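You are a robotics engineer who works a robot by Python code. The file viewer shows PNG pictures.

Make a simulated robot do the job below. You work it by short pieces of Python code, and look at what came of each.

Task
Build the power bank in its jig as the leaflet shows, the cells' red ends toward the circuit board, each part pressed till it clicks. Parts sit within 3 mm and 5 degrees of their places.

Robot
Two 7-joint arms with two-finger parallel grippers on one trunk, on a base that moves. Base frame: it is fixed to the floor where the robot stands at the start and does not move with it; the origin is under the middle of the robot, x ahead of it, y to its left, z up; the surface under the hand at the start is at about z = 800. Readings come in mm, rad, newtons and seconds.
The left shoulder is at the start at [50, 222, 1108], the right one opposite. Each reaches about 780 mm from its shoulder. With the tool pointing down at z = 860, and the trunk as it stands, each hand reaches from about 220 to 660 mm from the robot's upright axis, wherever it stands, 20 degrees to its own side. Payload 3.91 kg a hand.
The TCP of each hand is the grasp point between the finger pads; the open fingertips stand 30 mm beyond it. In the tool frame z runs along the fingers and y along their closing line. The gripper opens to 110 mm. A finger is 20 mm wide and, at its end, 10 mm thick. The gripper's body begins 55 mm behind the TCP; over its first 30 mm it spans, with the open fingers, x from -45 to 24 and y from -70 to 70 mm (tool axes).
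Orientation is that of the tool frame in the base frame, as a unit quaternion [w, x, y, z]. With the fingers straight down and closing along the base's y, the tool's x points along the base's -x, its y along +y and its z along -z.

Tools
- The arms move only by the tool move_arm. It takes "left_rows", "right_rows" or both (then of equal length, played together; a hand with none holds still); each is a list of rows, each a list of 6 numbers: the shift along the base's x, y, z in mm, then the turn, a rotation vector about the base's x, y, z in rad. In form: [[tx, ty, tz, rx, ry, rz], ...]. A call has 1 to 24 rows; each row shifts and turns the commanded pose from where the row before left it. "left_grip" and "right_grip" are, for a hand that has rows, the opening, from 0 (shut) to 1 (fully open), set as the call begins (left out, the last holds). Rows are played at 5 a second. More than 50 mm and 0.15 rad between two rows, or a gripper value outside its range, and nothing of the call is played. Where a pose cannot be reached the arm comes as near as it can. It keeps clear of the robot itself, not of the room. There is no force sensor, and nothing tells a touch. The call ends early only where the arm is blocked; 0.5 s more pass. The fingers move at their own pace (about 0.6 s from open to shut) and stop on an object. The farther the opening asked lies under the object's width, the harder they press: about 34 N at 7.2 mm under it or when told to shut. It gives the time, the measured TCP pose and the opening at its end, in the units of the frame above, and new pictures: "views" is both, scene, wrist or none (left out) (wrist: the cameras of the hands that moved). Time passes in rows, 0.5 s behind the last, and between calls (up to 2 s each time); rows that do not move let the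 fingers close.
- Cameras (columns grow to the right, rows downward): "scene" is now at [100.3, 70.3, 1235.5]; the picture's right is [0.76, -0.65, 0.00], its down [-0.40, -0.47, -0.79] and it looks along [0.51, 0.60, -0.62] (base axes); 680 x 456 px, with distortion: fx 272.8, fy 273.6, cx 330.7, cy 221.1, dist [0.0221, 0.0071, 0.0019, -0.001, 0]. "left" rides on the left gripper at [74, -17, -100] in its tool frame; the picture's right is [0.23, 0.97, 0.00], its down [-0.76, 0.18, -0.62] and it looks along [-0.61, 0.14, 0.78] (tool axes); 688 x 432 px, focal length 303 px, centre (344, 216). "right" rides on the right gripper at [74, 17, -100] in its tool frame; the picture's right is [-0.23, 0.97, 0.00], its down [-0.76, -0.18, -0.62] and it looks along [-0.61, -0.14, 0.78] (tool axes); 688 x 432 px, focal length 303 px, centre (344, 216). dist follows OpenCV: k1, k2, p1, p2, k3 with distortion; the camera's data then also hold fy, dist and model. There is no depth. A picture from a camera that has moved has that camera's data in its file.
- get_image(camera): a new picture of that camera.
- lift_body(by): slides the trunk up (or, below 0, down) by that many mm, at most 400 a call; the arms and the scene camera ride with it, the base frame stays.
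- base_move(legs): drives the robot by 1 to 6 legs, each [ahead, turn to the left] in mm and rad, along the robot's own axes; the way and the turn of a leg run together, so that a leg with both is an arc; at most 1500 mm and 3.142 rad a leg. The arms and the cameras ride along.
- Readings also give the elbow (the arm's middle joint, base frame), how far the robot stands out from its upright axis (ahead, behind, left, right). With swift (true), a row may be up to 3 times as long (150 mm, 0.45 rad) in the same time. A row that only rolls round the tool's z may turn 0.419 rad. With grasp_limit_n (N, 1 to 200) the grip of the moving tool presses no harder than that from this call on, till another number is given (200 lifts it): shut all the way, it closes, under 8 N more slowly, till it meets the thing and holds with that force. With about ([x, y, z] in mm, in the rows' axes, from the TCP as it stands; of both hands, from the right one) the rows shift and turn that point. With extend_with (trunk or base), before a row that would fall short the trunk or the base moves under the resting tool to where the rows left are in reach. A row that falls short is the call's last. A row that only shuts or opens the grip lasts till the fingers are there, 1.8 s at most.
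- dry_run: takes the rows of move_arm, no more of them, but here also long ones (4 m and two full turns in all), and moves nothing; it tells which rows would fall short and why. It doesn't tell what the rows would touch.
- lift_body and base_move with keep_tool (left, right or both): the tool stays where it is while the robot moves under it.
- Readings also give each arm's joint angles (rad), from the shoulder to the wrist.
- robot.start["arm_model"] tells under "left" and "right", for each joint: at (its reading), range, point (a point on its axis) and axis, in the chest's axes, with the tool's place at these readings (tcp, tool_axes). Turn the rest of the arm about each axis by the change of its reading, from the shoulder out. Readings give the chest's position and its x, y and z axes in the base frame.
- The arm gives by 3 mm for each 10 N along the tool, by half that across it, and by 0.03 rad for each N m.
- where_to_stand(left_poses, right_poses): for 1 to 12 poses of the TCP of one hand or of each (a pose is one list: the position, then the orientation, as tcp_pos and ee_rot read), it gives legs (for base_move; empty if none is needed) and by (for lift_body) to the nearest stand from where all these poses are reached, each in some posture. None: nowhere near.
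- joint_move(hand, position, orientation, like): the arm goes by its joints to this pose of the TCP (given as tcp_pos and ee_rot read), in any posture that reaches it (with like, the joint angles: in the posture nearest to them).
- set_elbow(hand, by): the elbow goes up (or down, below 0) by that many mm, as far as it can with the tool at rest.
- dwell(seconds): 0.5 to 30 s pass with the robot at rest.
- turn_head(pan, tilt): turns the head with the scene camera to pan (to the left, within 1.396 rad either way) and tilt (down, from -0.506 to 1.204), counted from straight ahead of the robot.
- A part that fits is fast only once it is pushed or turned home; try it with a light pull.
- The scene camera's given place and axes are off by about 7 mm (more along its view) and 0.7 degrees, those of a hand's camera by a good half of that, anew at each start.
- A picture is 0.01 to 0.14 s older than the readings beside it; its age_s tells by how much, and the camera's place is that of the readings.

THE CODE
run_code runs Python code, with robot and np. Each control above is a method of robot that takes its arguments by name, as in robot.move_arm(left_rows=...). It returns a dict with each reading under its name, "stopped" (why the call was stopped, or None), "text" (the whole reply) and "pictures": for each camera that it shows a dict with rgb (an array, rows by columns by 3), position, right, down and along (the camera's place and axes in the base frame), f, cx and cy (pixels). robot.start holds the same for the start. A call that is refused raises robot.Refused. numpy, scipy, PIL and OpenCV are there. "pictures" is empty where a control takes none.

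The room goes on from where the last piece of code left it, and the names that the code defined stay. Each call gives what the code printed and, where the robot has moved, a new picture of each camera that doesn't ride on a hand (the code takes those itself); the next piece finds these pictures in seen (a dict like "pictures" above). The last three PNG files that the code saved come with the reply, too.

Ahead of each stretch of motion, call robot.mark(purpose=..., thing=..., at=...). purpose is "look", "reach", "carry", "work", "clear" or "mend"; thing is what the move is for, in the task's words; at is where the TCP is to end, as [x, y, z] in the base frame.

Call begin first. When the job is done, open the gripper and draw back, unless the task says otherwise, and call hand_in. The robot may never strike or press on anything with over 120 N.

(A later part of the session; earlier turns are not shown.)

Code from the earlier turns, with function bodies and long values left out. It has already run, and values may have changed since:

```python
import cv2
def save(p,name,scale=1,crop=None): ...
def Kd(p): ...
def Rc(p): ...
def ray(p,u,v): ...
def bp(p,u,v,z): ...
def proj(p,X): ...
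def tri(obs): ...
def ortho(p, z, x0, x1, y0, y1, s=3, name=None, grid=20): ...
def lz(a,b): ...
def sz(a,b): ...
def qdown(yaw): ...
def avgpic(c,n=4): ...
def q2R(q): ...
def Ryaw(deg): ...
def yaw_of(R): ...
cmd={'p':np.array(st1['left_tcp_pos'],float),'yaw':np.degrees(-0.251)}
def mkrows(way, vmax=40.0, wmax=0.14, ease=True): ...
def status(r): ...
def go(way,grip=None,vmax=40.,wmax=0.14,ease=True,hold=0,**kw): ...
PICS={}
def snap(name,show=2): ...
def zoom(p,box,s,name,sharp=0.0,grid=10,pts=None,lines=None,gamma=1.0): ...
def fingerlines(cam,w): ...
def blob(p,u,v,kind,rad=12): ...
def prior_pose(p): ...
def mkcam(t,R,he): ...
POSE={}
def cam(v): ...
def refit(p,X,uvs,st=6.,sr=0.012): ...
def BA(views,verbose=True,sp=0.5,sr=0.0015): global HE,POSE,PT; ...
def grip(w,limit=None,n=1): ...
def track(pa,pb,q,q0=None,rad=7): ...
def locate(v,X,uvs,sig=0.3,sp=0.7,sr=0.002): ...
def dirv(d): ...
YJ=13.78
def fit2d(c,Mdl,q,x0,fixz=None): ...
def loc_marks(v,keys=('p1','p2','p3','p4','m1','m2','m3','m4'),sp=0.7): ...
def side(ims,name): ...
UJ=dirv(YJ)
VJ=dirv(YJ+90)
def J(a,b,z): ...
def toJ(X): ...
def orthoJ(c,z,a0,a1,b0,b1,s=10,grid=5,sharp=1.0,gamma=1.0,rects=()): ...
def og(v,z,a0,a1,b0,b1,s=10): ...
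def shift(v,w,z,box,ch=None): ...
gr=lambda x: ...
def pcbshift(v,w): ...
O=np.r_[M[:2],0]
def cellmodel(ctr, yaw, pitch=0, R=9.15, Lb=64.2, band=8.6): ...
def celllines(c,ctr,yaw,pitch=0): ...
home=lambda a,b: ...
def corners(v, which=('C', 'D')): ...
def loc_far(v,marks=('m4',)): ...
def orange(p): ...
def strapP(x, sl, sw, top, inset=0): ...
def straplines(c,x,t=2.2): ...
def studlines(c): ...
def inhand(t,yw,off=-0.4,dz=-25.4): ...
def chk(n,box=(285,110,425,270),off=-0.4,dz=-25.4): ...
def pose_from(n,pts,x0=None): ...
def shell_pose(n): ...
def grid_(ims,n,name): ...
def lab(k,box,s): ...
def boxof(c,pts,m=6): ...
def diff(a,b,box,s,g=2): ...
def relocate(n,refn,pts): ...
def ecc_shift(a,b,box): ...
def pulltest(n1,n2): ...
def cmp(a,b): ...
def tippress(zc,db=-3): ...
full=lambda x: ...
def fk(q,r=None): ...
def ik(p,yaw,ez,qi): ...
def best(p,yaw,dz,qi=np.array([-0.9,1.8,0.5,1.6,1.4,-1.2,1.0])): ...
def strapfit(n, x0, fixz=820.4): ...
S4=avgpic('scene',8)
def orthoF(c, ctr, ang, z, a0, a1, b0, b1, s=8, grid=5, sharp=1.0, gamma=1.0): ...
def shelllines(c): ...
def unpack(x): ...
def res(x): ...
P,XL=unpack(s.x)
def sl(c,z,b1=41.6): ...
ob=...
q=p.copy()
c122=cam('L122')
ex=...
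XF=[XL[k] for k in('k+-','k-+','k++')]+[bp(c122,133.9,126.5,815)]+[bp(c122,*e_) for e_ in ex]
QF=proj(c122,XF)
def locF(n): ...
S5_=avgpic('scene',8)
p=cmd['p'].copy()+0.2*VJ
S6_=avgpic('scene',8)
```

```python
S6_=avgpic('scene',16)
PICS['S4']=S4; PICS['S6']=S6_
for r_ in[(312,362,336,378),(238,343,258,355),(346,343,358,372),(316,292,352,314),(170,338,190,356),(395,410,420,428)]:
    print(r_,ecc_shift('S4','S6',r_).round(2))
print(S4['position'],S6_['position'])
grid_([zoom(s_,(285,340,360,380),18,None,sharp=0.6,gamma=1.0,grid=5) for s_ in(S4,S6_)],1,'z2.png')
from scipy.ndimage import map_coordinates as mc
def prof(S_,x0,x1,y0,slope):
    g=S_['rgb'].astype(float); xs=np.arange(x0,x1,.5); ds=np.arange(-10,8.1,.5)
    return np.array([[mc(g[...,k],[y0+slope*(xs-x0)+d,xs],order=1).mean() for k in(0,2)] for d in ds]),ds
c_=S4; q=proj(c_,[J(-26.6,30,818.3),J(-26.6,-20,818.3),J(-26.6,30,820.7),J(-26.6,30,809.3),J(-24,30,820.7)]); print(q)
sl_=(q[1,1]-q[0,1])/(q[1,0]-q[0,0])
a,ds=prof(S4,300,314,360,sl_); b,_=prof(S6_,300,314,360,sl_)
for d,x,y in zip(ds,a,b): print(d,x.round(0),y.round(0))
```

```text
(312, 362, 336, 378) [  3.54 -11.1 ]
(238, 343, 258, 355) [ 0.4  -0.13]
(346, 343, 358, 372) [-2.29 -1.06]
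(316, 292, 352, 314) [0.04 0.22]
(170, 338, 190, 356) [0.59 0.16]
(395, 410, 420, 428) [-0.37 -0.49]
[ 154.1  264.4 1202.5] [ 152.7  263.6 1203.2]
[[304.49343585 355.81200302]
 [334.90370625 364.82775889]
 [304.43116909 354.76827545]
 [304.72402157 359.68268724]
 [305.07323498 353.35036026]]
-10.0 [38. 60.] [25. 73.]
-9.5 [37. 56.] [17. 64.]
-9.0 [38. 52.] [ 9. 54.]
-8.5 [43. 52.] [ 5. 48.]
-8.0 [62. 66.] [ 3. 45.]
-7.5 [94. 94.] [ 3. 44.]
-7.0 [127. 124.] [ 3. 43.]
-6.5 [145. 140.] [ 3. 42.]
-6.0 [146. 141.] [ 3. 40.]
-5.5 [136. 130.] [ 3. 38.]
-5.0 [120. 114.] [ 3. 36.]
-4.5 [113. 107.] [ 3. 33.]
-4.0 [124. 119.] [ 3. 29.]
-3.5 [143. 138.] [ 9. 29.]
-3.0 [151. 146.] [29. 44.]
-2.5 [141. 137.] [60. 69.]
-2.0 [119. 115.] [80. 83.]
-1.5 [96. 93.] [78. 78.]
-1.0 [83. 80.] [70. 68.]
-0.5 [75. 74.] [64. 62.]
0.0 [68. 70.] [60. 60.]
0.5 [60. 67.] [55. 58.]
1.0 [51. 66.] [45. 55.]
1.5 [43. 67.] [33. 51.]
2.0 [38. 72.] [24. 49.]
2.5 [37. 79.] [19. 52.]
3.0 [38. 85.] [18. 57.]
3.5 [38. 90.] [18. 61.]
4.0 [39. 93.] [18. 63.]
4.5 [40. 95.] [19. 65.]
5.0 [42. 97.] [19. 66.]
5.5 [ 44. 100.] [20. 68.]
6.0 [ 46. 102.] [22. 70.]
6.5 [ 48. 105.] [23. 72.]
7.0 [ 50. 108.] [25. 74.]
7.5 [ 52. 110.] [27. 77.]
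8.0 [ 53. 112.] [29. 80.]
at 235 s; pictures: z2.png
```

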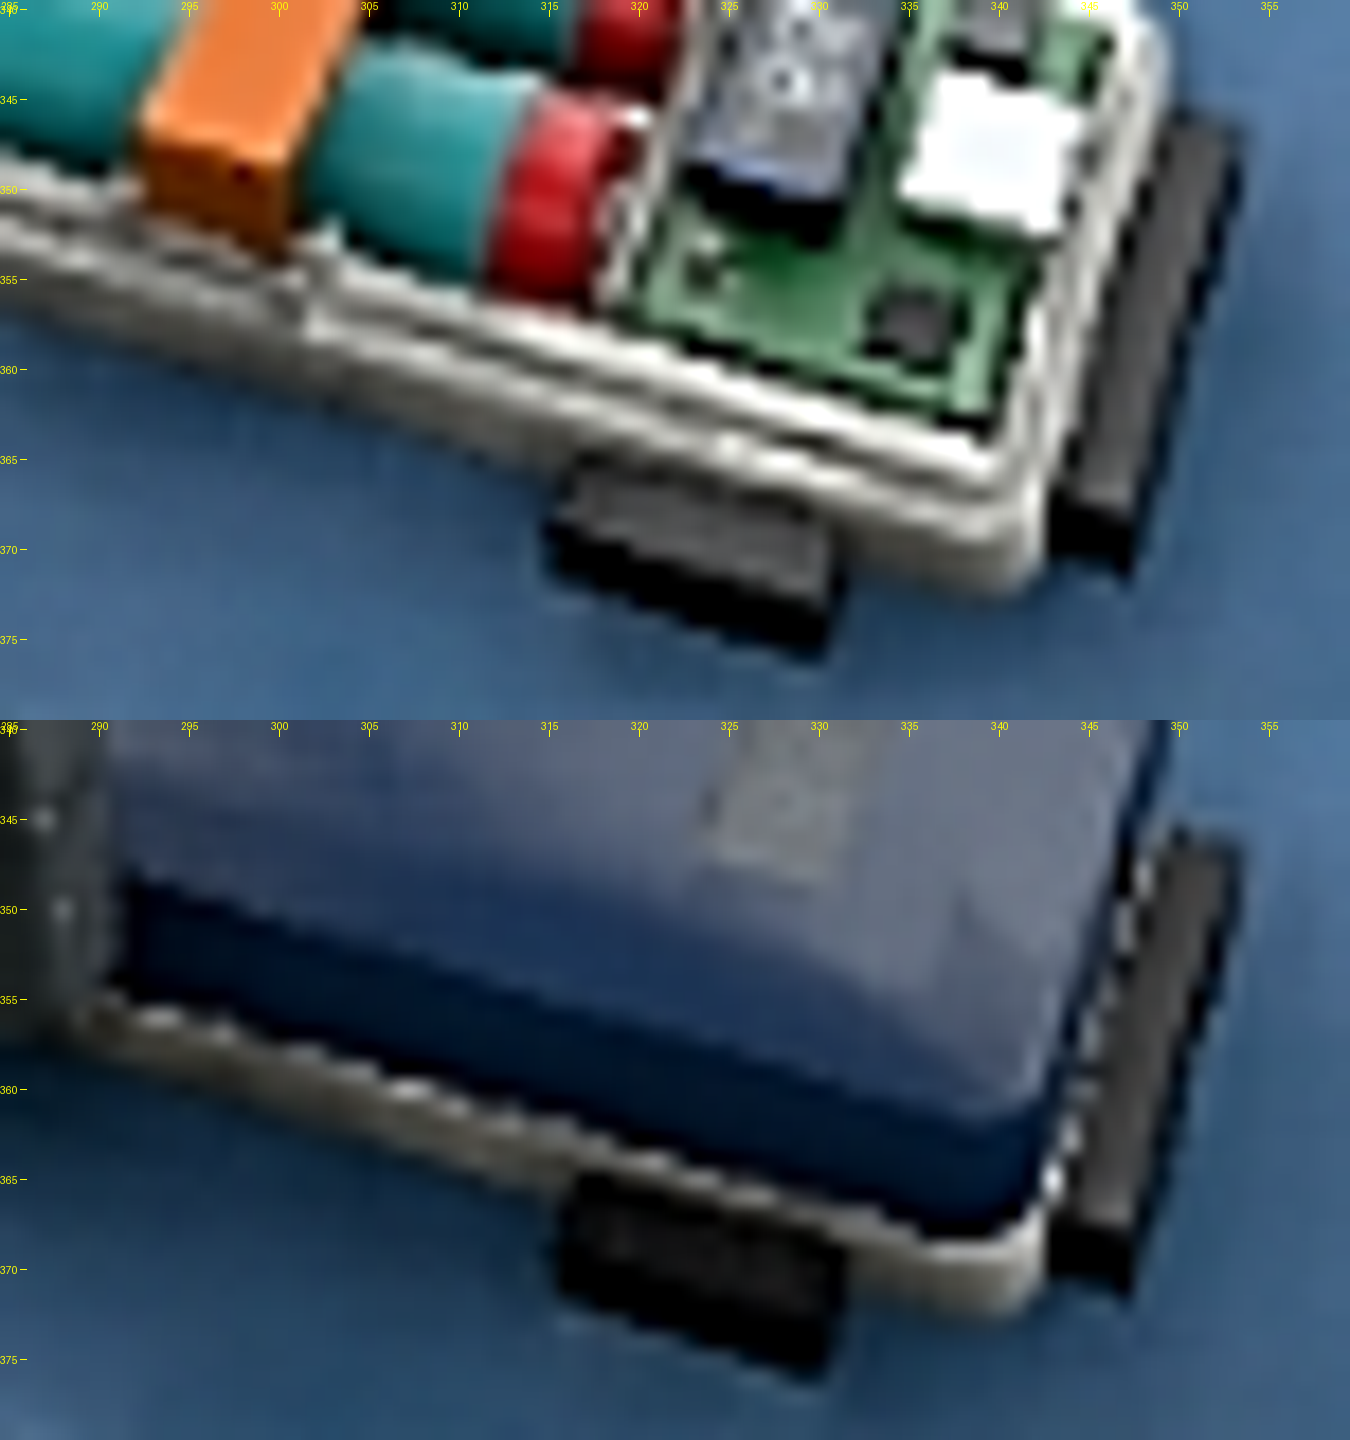

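```python
p0=cmd['p'].copy()
robot.mark(purpose='mend',thing='lid',at=[p0[0],p0[1],853])
a=p0.copy(); a[2]=855.6
b=p0+0.5*VJ-0.3*UJ; b[2]=855.6
d=b.copy(); d[2]=851.8
go([(a,cmd['yaw']),(b,cmd['yaw'])],vmax=2.6)
v=snap('L126',0); i1=locF('L126')
go([(d,cmd['yaw'])],vmax=1.3)
v=snap('L127',0); i2=locF('L127')
side([i1,i2],'z1.png')
```

```text
t 236.0 cmd [396.6 485.7 855.6] 104.0 | tcp [398.7 485.6 856.1] err [ 2.1 -0.1  0.5] roterr deg [-0.07 -0.09 -0.17] grip 53.2 stopped None
   q [-0.532, 1.506, 0.515, 2.321, 1.517, -1.592, 2.777] elbow [213.9, 710.7, 1042.0] chest z 1056.9
L126 tcp [398.12 486.03 857.23] -cmd [1.51 0.38 1.63] roterr [-0.09 -0.08 -0.26] shift [-0.44  0.38  1.28] rms 0.18
[0.3 0.4 0.2 0.2 0.1 0.1 0.3 0.2 0.  0.1 0.2 0.2 0.5] [-6.0000e-02  5.9610e+01  8.5723e+02] 103.72 in hand [-0.06  0.09]
t 236.9 cmd [396.6 485.7 851.8] 104.0 | tcp [398.6 485.7 856. ] err [2.  0.  4.2] roterr deg [-0.14 -0.18 -0.17] grip 53.2 stopped None
   q [-0.532, 1.504, 0.513, 2.321, 1.513, -1.59, 2.775] elbow [215.7, 710.1, 1038.5] chest z 1057.1
L127 tcp [398.05 485.93 857.23] -cmd [1.44 0.28 5.43] roterr [-0.13 -0.22 -0.22] shift [-0.4   0.22  1.4 ] rms 0.28
[0.4 0.5 0.  0.  0.3 0.1 0.1 0.3 0.3 0.3 0.1 0.6 0.6] [-1.5000e-01  5.9530e+01  8.5723e+02] 103.76 in hand [-0.06  0.08]
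at 237 s; pictures: scene, z1.png
```

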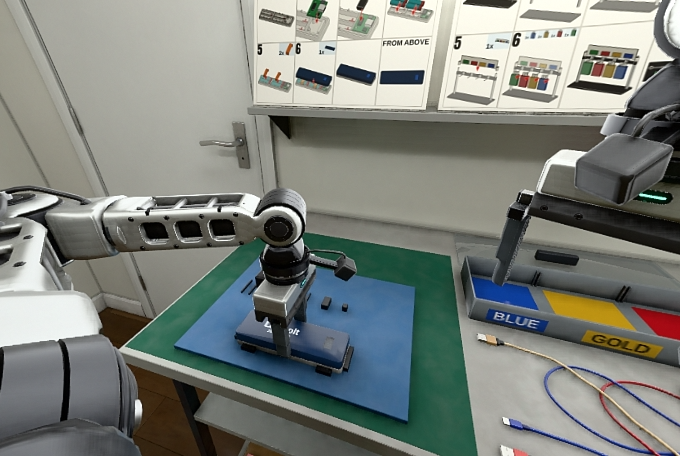

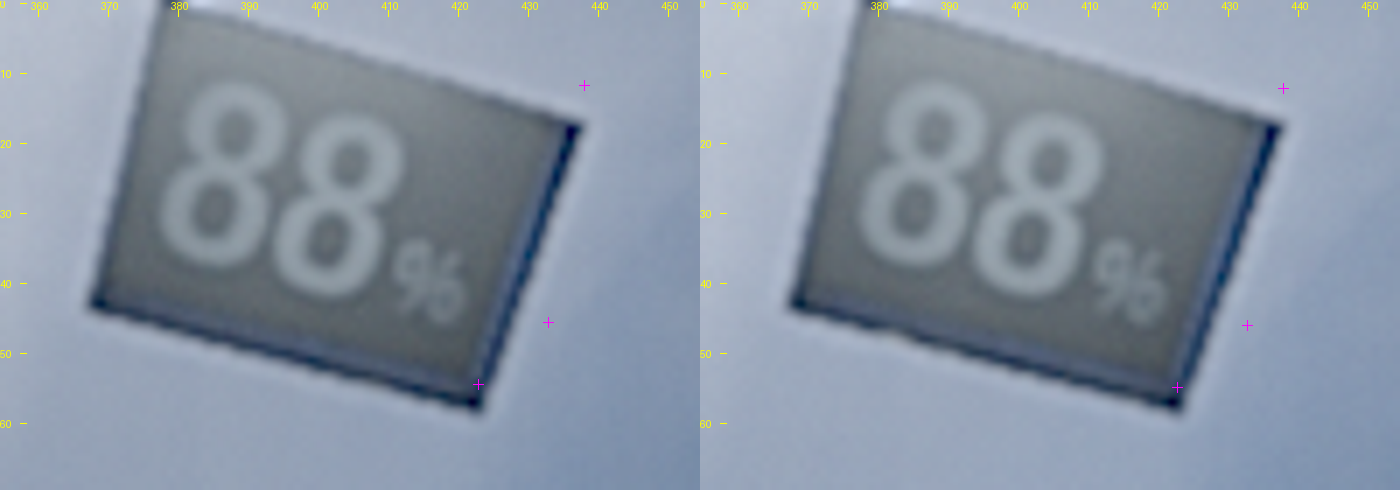

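```python
Sa=avgpic('scene',12)
p=cmd['p'].copy(); p[2]=858.4
robot.mark(purpose='work',thing='lid',at=[p[0],p[1],858.5])
go([(p,cmd['yaw'])],vmax=2.2)
v=snap('L128',0); i2=locF('L128')
for k in('L123','L125','L126','L127','L128'): print(k,'display in window',ecc_shift('L124',k,(376,14,420,44)).round(2))
Sb=avgpic('scene',12)
side([locF('L127'),i2],'z1.png')
grid_([zoom(s_,(225,325,365,382),10,None,sharp=0.8,gamma=0.8) for s_ in(Sa,Sb)],1,'z2.png')
a,ds=prof(Sa,300,314,360,sl_); b,_=prof(Sb,300,314,360,sl_)
for d,x,y in list(zip(ds,a,b))[6:30]: print(d,x.round(0),y.round(0))
```

```text
t 238.3 cmd [396.6 485.7 858.4] 104.0 | tcp [399.1 484.8 858.2] err [ 2.5 -0.9 -0.2] roterr deg [-0.23 -0.11 -0.17] grip 53.2 stopped None
   q [-0.524, 1.504, 0.518, 2.321, 1.525, -1.6, 2.78] elbow [215.7, 710.1, 1038.5] chest z 1057.0
L128 tcp [397.84 485.99 859.72] -cmd [1.23 0.34 1.32] roterr [-0.28 -0.08 -0.03] shift [-0.67  0.89  0.87] rms 0.26
[0.3 0.3 0.1 0.2 0.3 0.  0.  0.1 0.5 0.2 0.1 0.7 0.6] [-3.4000e-01  5.9640e+01  8.5972e+02] 103.95 in hand [-0.05  0.08]
L123 display in window [-0.71 -2.38]
L125 display in window [-0.    0.03]
L126 display in window [0.06 0.05]
L127 display in window [ 0.06 -0.02]
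L128 display in window [0.23 0.07]
L127 tcp [398.05 485.93 857.23] -cmd [1.44 0.28 5.43] roterr [-0.13 -0.22 -0.22] shift [-0.4   0.22  1.4 ] rms 0.28
[0.4 0.5 0.  0.  0.3 0.1 0.1 0.3 0.3 0.3 0.1 0.6 0.6] [-1.5000e-01  5.9530e+01  8.5723e+02] 103.76 in hand [-0.06  0.08]
-7.0 [ 3. 43.] [ 3. 41.]
-6.5 [ 3. 42.] [ 3. 40.]
-6.0 [ 3. 40.] [ 3. 38.]
-5.5 [ 3. 39.] [ 3. 36.]
-5.0 [ 3. 37.] [ 3. 32.]
-4.5 [ 3. 35.] [ 5. 29.]
-4.0 [ 2. 31.] [16. 34.]
-3.5 [ 5. 29.] [44. 56.]
-3.0 [15. 34.] [74. 80.]
-2.5 [39. 51.] [86. 88.]
-2.0 [66. 73.] [82. 80.]
-1.5 [78. 80.] [74. 72.]
-1.0 [73. 73.] [69. 67.]
-0.5 [66. 64.] [65. 65.]
0.0 [60. 59.] [59. 63.]
0.5 [55. 57.] [47. 57.]
1.0 [48. 55.] [31. 49.]
1.5 [38. 52.] [18. 44.]
2.0 [28. 50.] [13. 45.]
2.5 [22. 51.] [13. 50.]
3.0 [19. 55.] [14. 54.]
3.5 [19. 60.] [14. 57.]
4.0 [19. 63.] [15. 59.]
4.5 [20. 65.] [16. 61.]
at 238 s; pictures: scene, z1.png, z2.png
```

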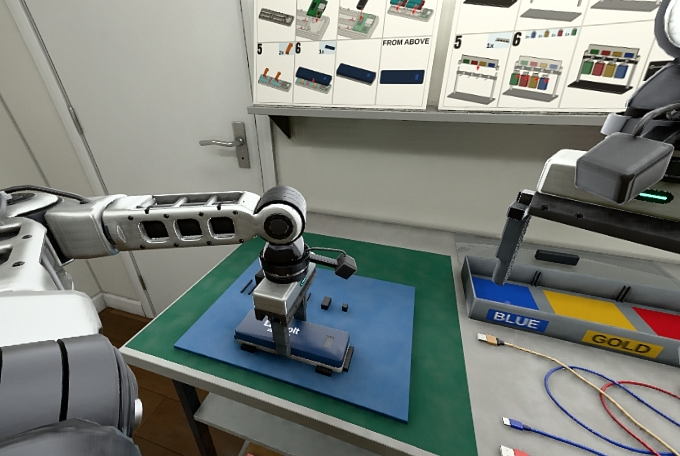

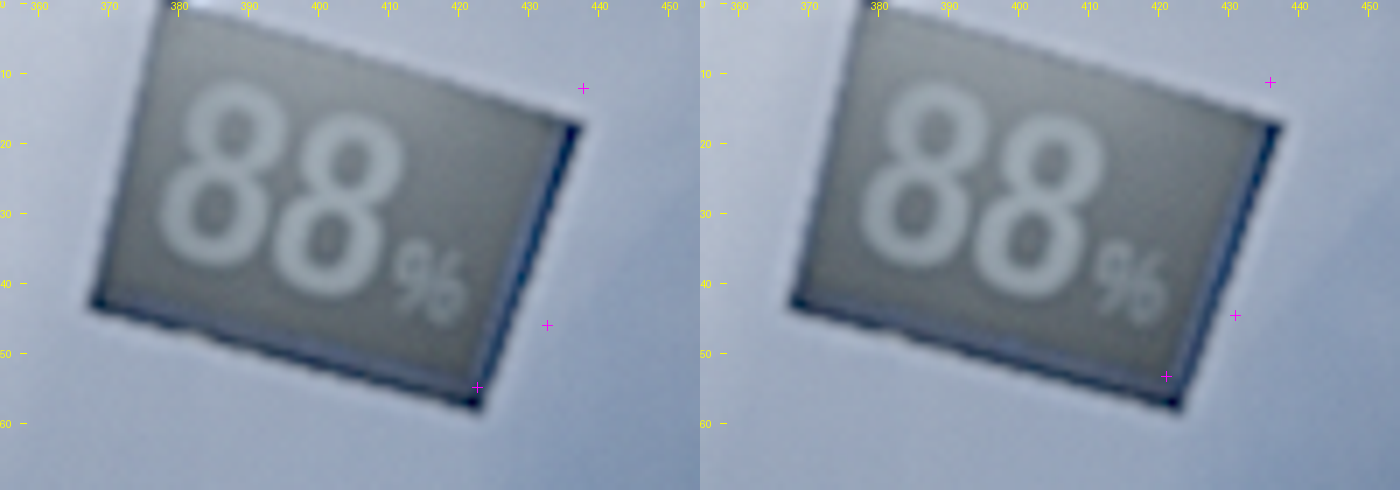

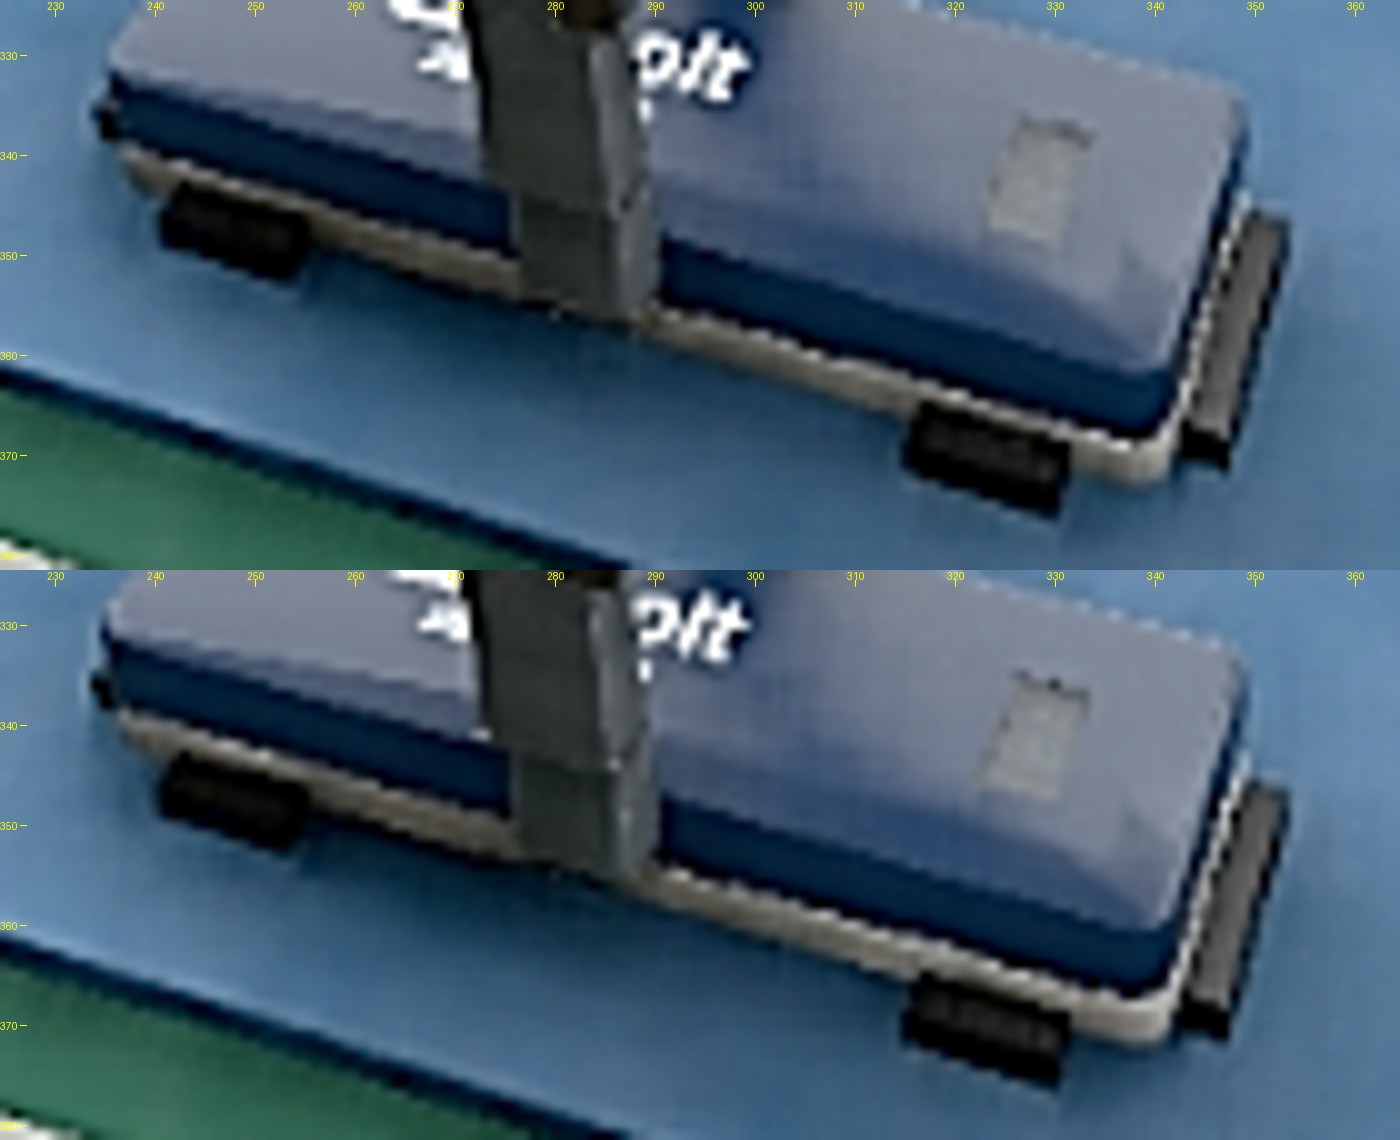

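```python
def oprof(k,z,a0,a1,b0,b1):
    im=np.array(orthoF(cam(k),O,YJ+90,z,a0,a1,b0,b1,s=4,grid=0,sharp=0.5)).astype(float)[...,0].mean(1)
    A=a1-(np.arange(len(im))+.5)/4; cp=toJ(cam(k)['position']); print(k,'cam',cp.round(1))
    print(' '.join('%.2f:%d'%(x,y) for x,y in zip(A[::2],im[::2])))
oprof('L86',820.7,-37,-18,12,22)
oprof('L85',820.7,-37,-18,12,22)
oprof('L119',820.7,18,39,60,72)
oprof('L120',820.7,18,41,80,98)
ims=[orthoF(cam(k),O,YJ+90,820.7,a0,a1,b0,b1,s=12,sharp=1,gamma=1.3,grid=2) for k,a0,a1,b0,b1 in(('L86',-40,-14,5,30),('L119',14,42,56,81),('L120',14,42,76,101))]
side(ims,'z1.png')
# scale of the display's digits
def dig(k): return cv2.GaussianBlur(np.array(orthoF(cam(k),O,YJ+90,830.55,-13,13,-12,6,s=10,grid=0,sharp=0)).astype(np.float32).mean(2),(0,0),1.5)
Tm=dig('L124')[45:215,40:150]
for k in('L94','L48','L87','L88','L85','L123'):
    B=dig(k); rr_=cv2.matchTemplate(B,Tm,cv2.TM_CCOEFF_NORMED); y,x=np.unravel_index(rr_.argmax(),rr_.shape)
    W=np.array([[1,0,x],[0,1,y]],np.float32)
    cc,W=cv2.findTransformECC(Tm,B,W,cv2.MOTION_AFFINE,(3,200,1e-7),None,5); print(k,round(cc,3),W.round(4).tolist())
```

```text
L86 cam [-120.5  -17.3  941.9]
-18.12:57 -18.62:52 -19.12:45 -19.62:36 -20.12:34 -20.62:51 -21.12:90 -21.62:134 -22.12:162 -22.62:170 -23.12:169 -23.62:168 -24.12:165 -24.62:150 -25.12:113 -25.62:65 -26.12:39 -26.62:59 -27.12:94 -27.62:118 -28.12:126 -28.62:126 -29.12:120 -29.62:104 -30.12:77 -30.62:50 -31.12:35 -31.62:32 -32.12:32 -32.62:31 -33.12:31 -33.62:33 -34.12:33 -34.62:34 -35.12:36 -35.62:37 -36.12:36 -36.62:33
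L85 cam [-119.4  -16.9  955.5]
-18.12:68 -18.62:58 -19.12:48 -19.62:47 -20.12:67 -20.62:106 -21.12:146 -21.62:171 -22.12:178 -22.62:176 -23.12:176 -23.62:172 -24.12:152 -24.62:112 -25.12:69 -25.62:60 -26.12:88 -26.62:121 -27.12:139 -27.62:142 -28.12:139 -28.62:129 -29.12:106 -29.62:76 -30.12:52 -30.62:43 -31.12:40 -31.62:36 -32.12:32 -32.62:30 -33.12:30 -33.62:29 -34.12:25 -34.62:18 -35.12:12 -35.62:8 -36.12:10 -36.62:21
L119 cam [157.4 202.2 962.1]
38.88:84 38.38:104 37.88:122 37.38:131 36.88:137 36.38:142 35.88:148 35.38:154 34.88:162 34.38:170 33.88:177 33.38:184 32.88:190 32.38:198 31.88:210 31.38:224 30.88:232 30.38:234 29.88:234 29.38:230 28.88:214 28.38:190 27.88:177 27.38:183 26.88:199 26.38:216 25.88:229 25.38:234 24.88:234 24.38:234 23.88:238 23.38:236 22.88:211 22.38:152 21.88:86 21.38:52 20.88:52 20.38:63 19.88:72 19.38:78 18.88:82 18.38:85
L120 cam [156.7 203.9 941.7]
40.88:74 40.38:94 39.88:111 39.38:120 38.88:125 38.38:130 37.88:136 37.38:141 36.88:147 36.38:152 35.88:158 35.38:164 34.88:170 34.38:175 33.88:180 33.38:187 32.88:199 32.38:213 31.88:220 31.38:221 30.88:222 30.38:220 29.88:203 29.38:174 28.88:162 28.38:172 27.88:184 27.38:196 26.88:210 26.38:220 25.88:222 25.38:220 24.88:221 24.38:226 23.88:225 23.38:195 22.88:135 22.38:85 21.88:74 21.38:86 20.88:98 20.38:108 19.88:116 19.38:122 18.88:127 18.38:131
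L94 0.845 [[0.9746999740600586, 0.03180000185966492, 41.57120132446289], [-0.03420000150799751, 0.996399998664856, 42.6531982421875]]
L48 0.849 [[0.9951000213623047, 0.027300000190734863, 46.584999084472656], [-0.02329999953508377, 1.0130000114440918, 36.64830017089844]]
L87 0.822 [[0.9968000054359436, -0.04960000142455101, 12.747300148010254], [0.1046999990940094, 1.051900029182434, 38.20069885253906]]
L88 0.805 [[1.0268000364303589, -0.048500001430511475, 17.523500442504883], [0.05829999968409538, 1.051800012588501, 33.425498962402344]]
L85 0.774 [[1.0056999921798706, 0.03849999979138374, 9.088299751281738], [-0.36000001430511475, 0.9172999858856201, 88.7396011352539]]
L123 0.988 [[0.9646000266075134, -0.011099999770522118, 42.278499603271484], [0.011800000444054604, 0.9991999864578247, 44.027801513671875]]
at 238 s; pictures: z1.png
```

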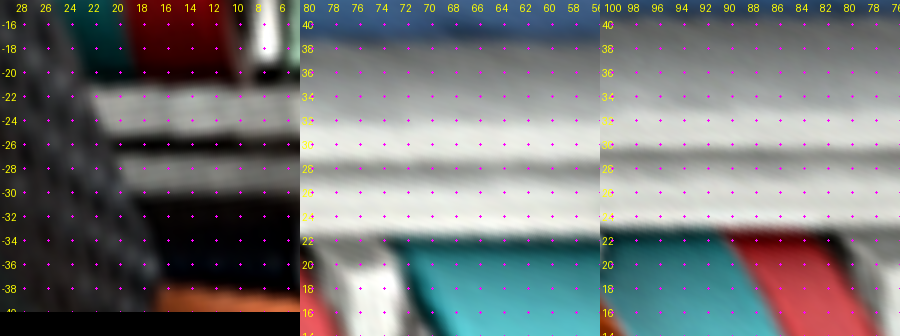

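```python
p=cmd['p'].copy()-0.2*VJ; q=p.copy(); q[2]=854.5; p[2]=841
robot.mark(purpose='work',thing='lid',at=[p[0],p[1],855])
go([(q,cmd['yaw']),(p,cmd['yaw'])],vmax=2.2,hold=1)
v=snap('L129',0); i2=locF('L129')
print('display in window',ecc_shift('L124','L129',(376,14,420,44)).round(2))
Sc=avgpic('scene',12)
grid_([zoom(s_,(225,325,365,382),10,None,sharp=0.8,gamma=0.8) for s_ in(Sa,Sc)],1,'z2.png')
a,ds=prof(Sa,300,314,360,sl_); b,_=prof(Sc,300,314,360,sl_)
for d,x,y in list(zip(ds,a,b))[10:27]: print(d,x.round(0),y.round(0))
```

```text
t 240.1 cmd [396.7 485.5 841. ] 104.0 | tcp [398.9 485.1 854.3] err [ 2.2 -0.4 13.3] roterr deg [ 0.22 -0.46 -0.01] grip 53.0 stopped None
   q [-0.532, 1.515, 0.499, 2.318, 1.508, -1.578, 2.786] elbow [218.6, 710.8, 1043.9] chest z 1057.0
L129 tcp [398.05 485.38 856.12] -cmd [ 1.39 -0.07 15.12] roterr [ 0.17 -0.41  0.07] shift [-0.38 -0.04  1.55] rms 0.25
[0.4 0.6 0.1 0.  0.3 0.  0.2 0.3 0.3 0.2 0.1 0.4 0.6] [-2.8000e-01  5.9000e+01  8.5612e+02] 104.06 in hand [-0.15  1.27]
display in window [0.76 0.86]
-5.0 [ 3. 37.] [ 3. 35.]
-4.5 [ 3. 35.] [ 2. 32.]
-4.0 [ 2. 31.] [ 2. 28.]
-3.5 [ 5. 29.] [ 9. 29.]
-3.0 [15. 34.] [28. 43.]
-2.5 [39. 51.] [58. 66.]
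-2.0 [66. 73.] [76. 80.]
-1.5 [78. 80.] [76. 76.]
-1.0 [73. 73.] [70. 68.]
-0.5 [66. 64.] [64. 62.]
0.0 [60. 59.] [59. 59.]
0.5 [55. 57.] [54. 58.]
1.0 [48. 55.] [44. 55.]
1.5 [38. 52.] [33. 51.]
2.0 [28. 50.] [24. 50.]
2.5 [22. 51.] [20. 53.]
3.0 [19. 55.] [19. 58.]
at 240 s; pictures: scene, z2.png
```

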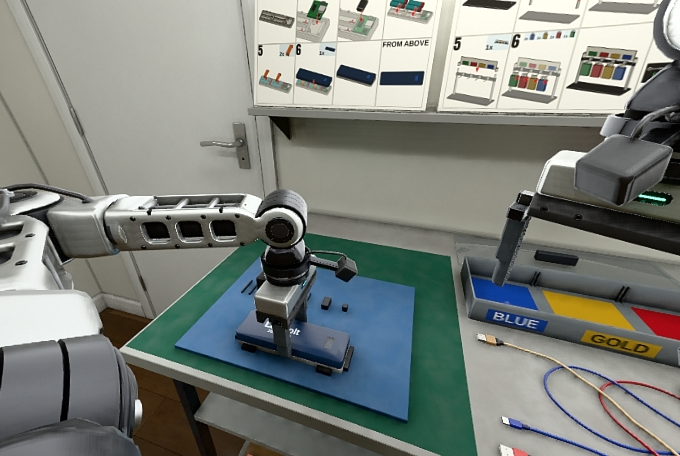

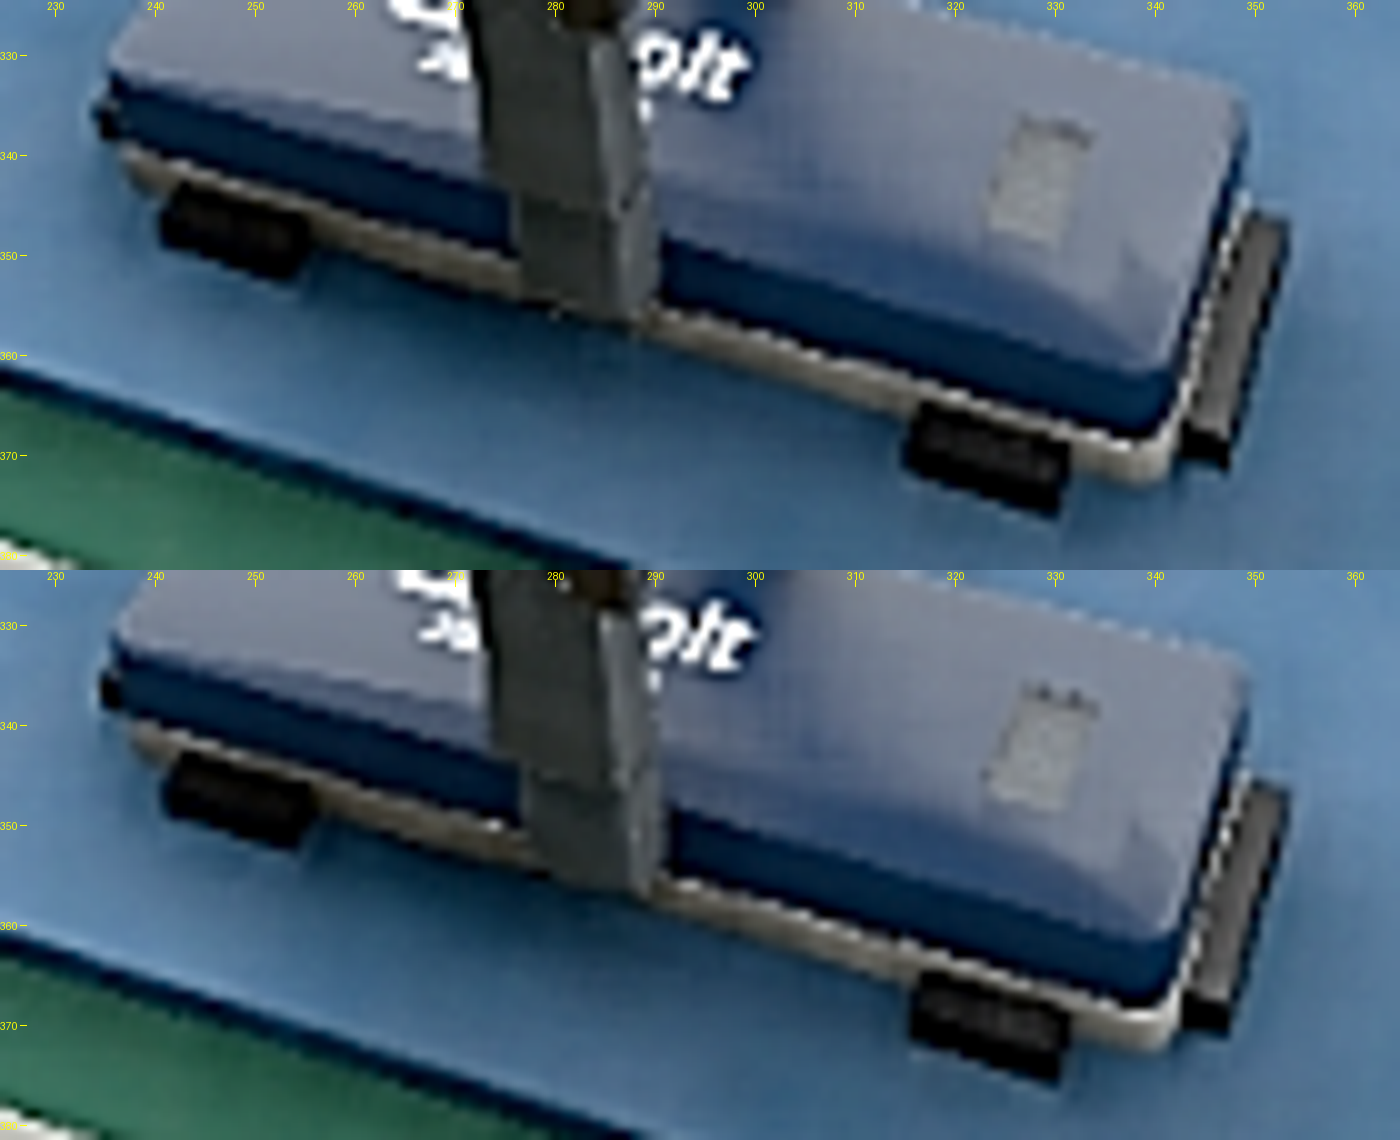

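```python
p0=cmd['p'].copy()
for tgt in(J(-85,30,915),J(-70,30,915),J(-55,30,915),J(110,20,915)):
    way=[(np.r_[p0[:2],880],cmd['yaw']),(tgt,cmd['yaw']-20)]
    rows,_=mkrows(way); txt=robot.dry_run(left_rows=rows)['text']; print(toJ(tgt),txt[:160])
    if 'every row' in txt: break
robot.mark(purpose='clear',thing='lid',at=tgt.tolist())
go([(np.r_[p0[:2],854.0],cmd['yaw'])],vmax=5)
grip(70,200)
go([(np.r_[p0[:2],880],cmd['yaw']),(tgt,cmd['yaw']-20)],vmax=22,grip=110)
v=snap('L130',2)
```

```text
[-85.  30. 915.] left hand would fall short: row 5, 6 (row 5: joint 4 at its end (1 is at the shoulder); short by 8.0 mm and 0.035 rad; the last pose is in reach with the trunk 
[-70.  30. 915.] left hand would fall short: row 6 (row 6: joint 4 at its end (1 is at the shoulder); short by 10.0 mm and 0.035 rad; the last pose is in reach with the trunk mo
[-55.  30. 915.] every row is in reach
t 241.1 cmd [396.7 485.5 854. ] 104.0 | tcp [399.  485.5 854.5] err [2.3 0.  0.5] roterr deg [ 0.02 -0.16 -0.01] grip 53.2 stopped None
   q [-0.524, 1.508, 0.501, 2.321, 1.513, -1.59, 2.784] elbow [217.6, 710.2, 1039.7] chest z 1057.2
t 241.6 cmd [396.7 485.5 854. ] 104.0 | tcp [397.8 485.4 854.7] err [ 1.1 -0.1  0.7] roterr deg [ 0.02 -0.16 -0.01] grip 69.9 stopped None
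   q [-0.524, 1.503, 0.501, 2.325, 1.51, -1.593, 2.784] elbow [217.0, 714.6, 1040.7] chest z 1057.5
t 243.2 cmd [351.8 444.2 915. ] 84.0 | tcp [354.1 443.6 914.3] err [ 2.3 -0.6 -0.7] roterr deg [ 0.08 -0.09  0.11] grip 110.1 stopped None
   q [-0.391, 1.641, 0.6, 2.496, 1.775, -1.642, 2.683] elbow [232.7, 705.9, 1076.7] chest z 1057.5
at 243 s; pictures: scene, L130.png
```

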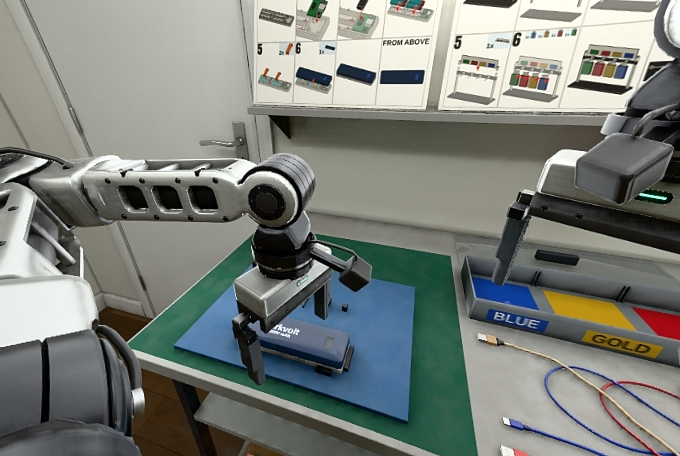

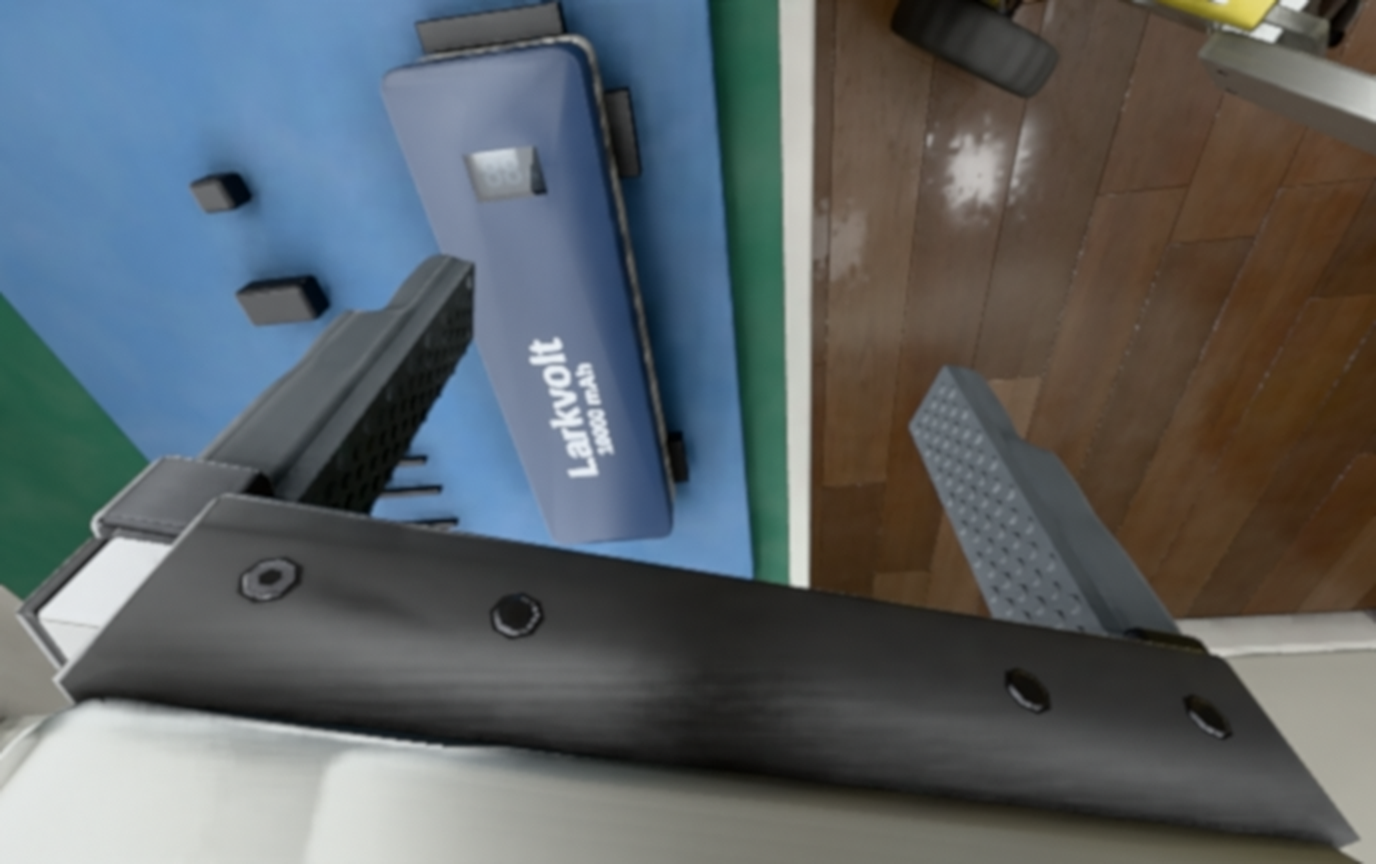

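```python
POSE['L130']=prior_pose(PICS['L130']); c=cam('L130'); print(toJ(c['position']))
zoom(c,(180,0,340,110),8,'z1.png',sharp=1.2,gamma=0.75)
orthoF(c,O,YJ+90,818.5,-42,40,-45,160,s=6.6,gamma=0.7,sharp=1.2).save('z2.png')
Rr_=avgpic('right',4); save(Rr_,'z3.png',2)
oprof('L130',818.5,-36,-18,20,60); oprof('L130',818.5,-36,-18,70,105)
```

```text
[ -58.38  -45.51 1010.65]
L130 cam [ -58.4  -45.5 1010.6]
-18.12:49 -18.62:48 -19.12:47 -19.62:46 -20.12:45 -20.62:44 -21.12:44 -21.62:44 -22.12:41 -22.62:35 -23.12:25 -23.62:15 -24.12:9 -24.62:11 -25.12:23 -25.62:45 -26.12:66 -26.62:77 -27.12:73 -27.62:55 -28.12:34 -28.62:17 -29.12:10 -29.62:9 -30.12:11 -30.62:12 -31.12:14 -31.62:16 -32.12:18 -32.62:20 -33.12:22 -33.62:24 -34.12:26 -34.62:29 -35.12:31 -35.62:34
L130 cam [ -58.4  -45.5 1010.6]
-18.12:48 -18.62:47 -19.12:46 -19.62:45 -20.12:45 -20.62:44 -21.12:44 -21.62:44 -22.12:41 -22.62:35 -23.12:26 -23.62:16 -24.12:11 -24.62:15 -25.12:30 -25.62:52 -26.12:74 -26.62:86 -27.12:84 -27.62:69 -28.12:46 -28.62:24 -29.12:9 -29.62:4 -30.12:4 -30.62:6 -31.12:7 -31.62:9 -32.12:10 -32.62:12 -33.12:15 -33.62:17 -34.12:19 -34.62:22 -35.12:25 -35.62:29
at 243 s; pictures: z1.png, z2.png, z3.png
```

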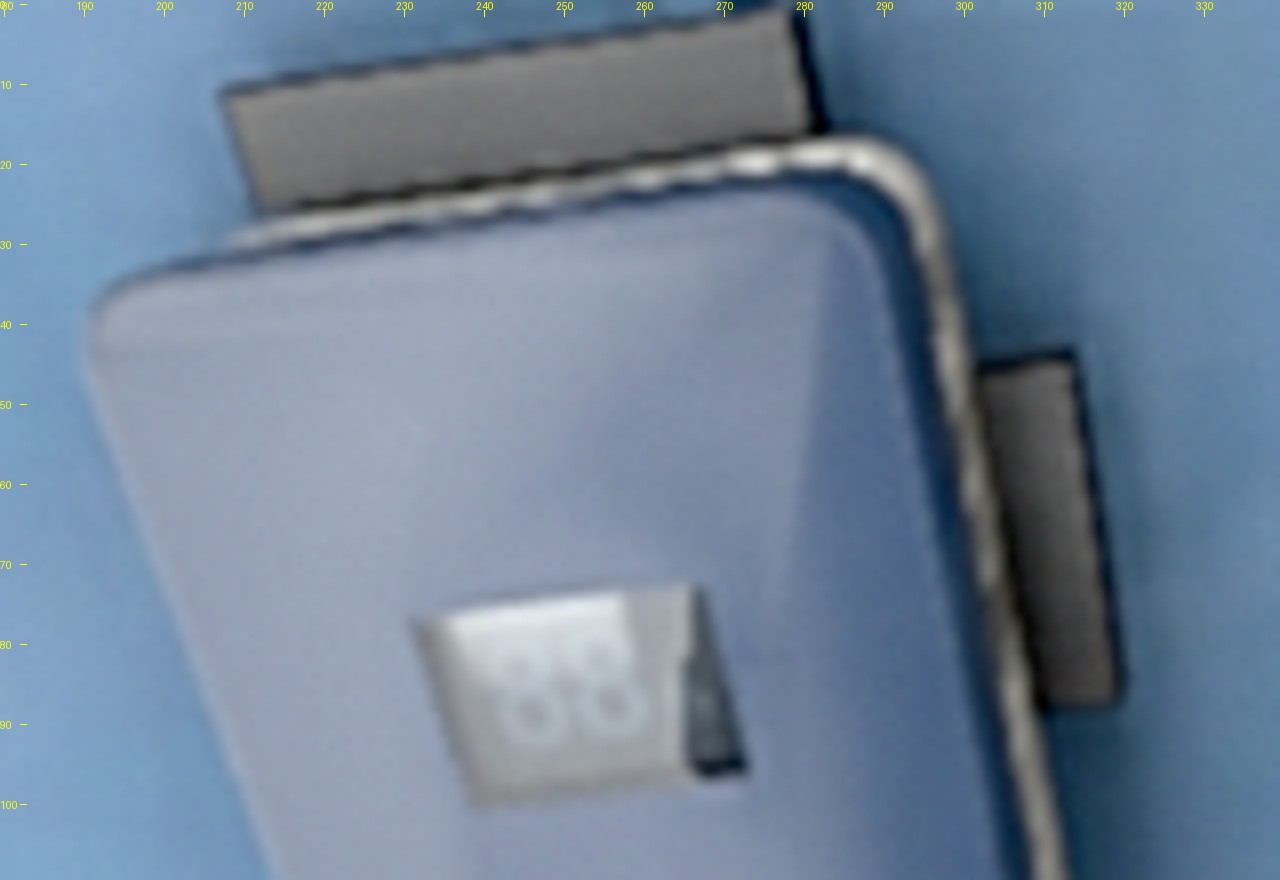

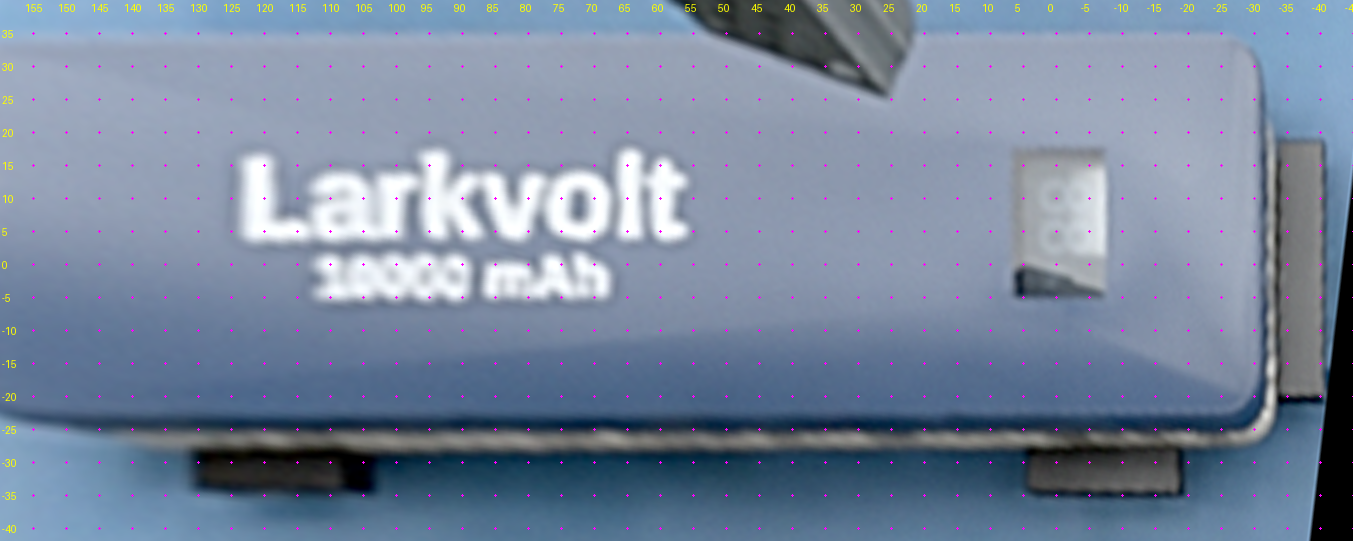

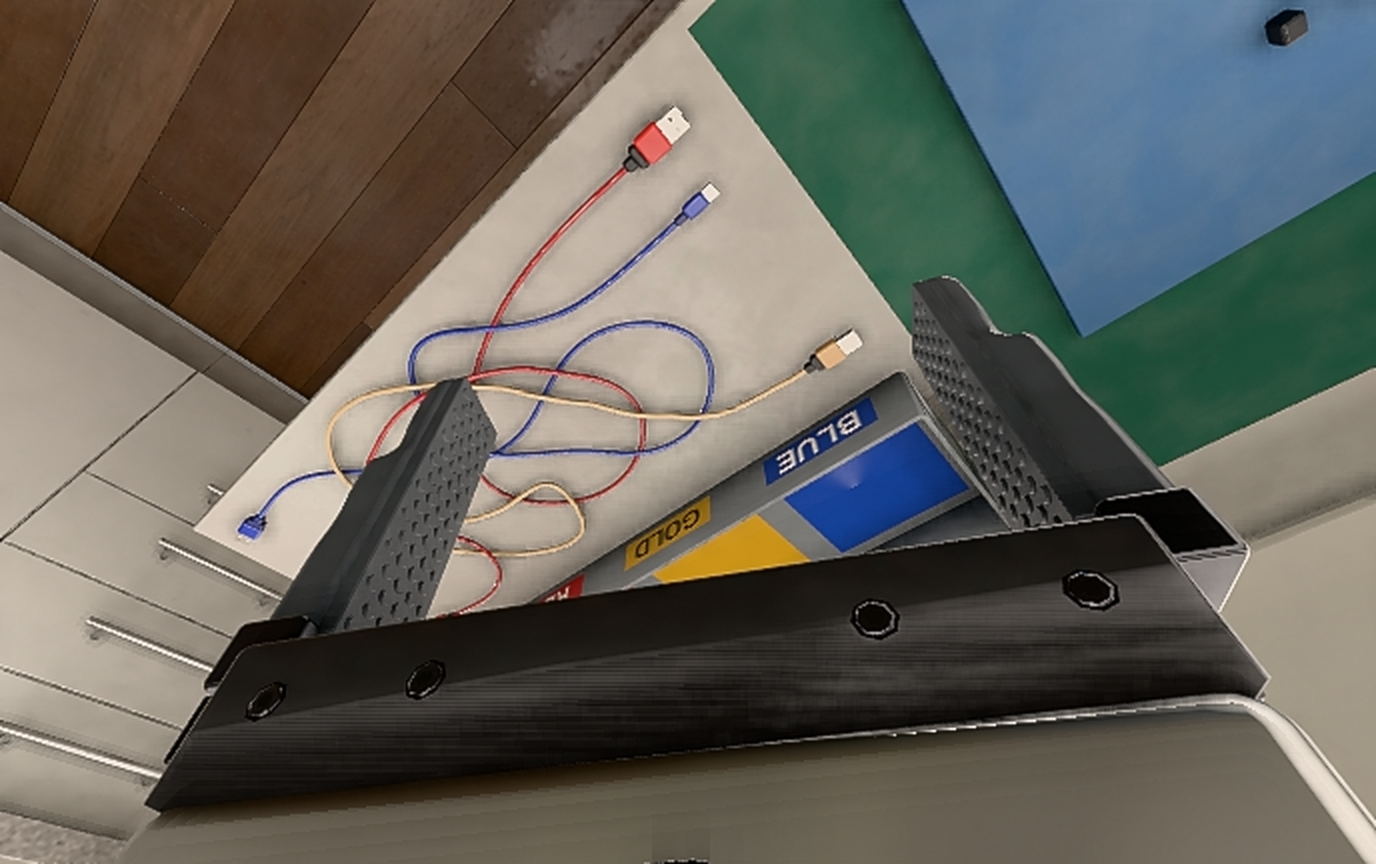

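```python
p=cmd['p']+[12,8,75]
rows,_=mkrows([(p,cmd['yaw'])]); txt=robot.dry_run(left_rows=rows)['text']; print(txt[:200]); assert 'every row' in txt
robot.mark(purpose='clear',thing='power bank',at=p.tolist())
go([(p,cmd['yaw'])],vmax=25)
v=snap('L131',2)
Sd=avgpic('scene',10); zoom(Sd,(215,295,375,390),8,'z1.png',sharp=1.0,gamma=0.8,grid=0)
```

```text
every row is in reach
t 244.4 cmd [363.8 452.2 990. ] 84.0 | tcp [365.3 450.8 990.7] err [ 1.5 -1.4  0.7] roterr deg [-0.17 -0.15  0.11] grip 110.1 stopped None
   q [-0.316, 1.723, 0.794, 2.349, 2.016, -1.792, 2.632] elbow [239.5, 701.5, 1110.5] chest z 1056.7
at 244 s; pictures: scene, L131.png, z1.png
```

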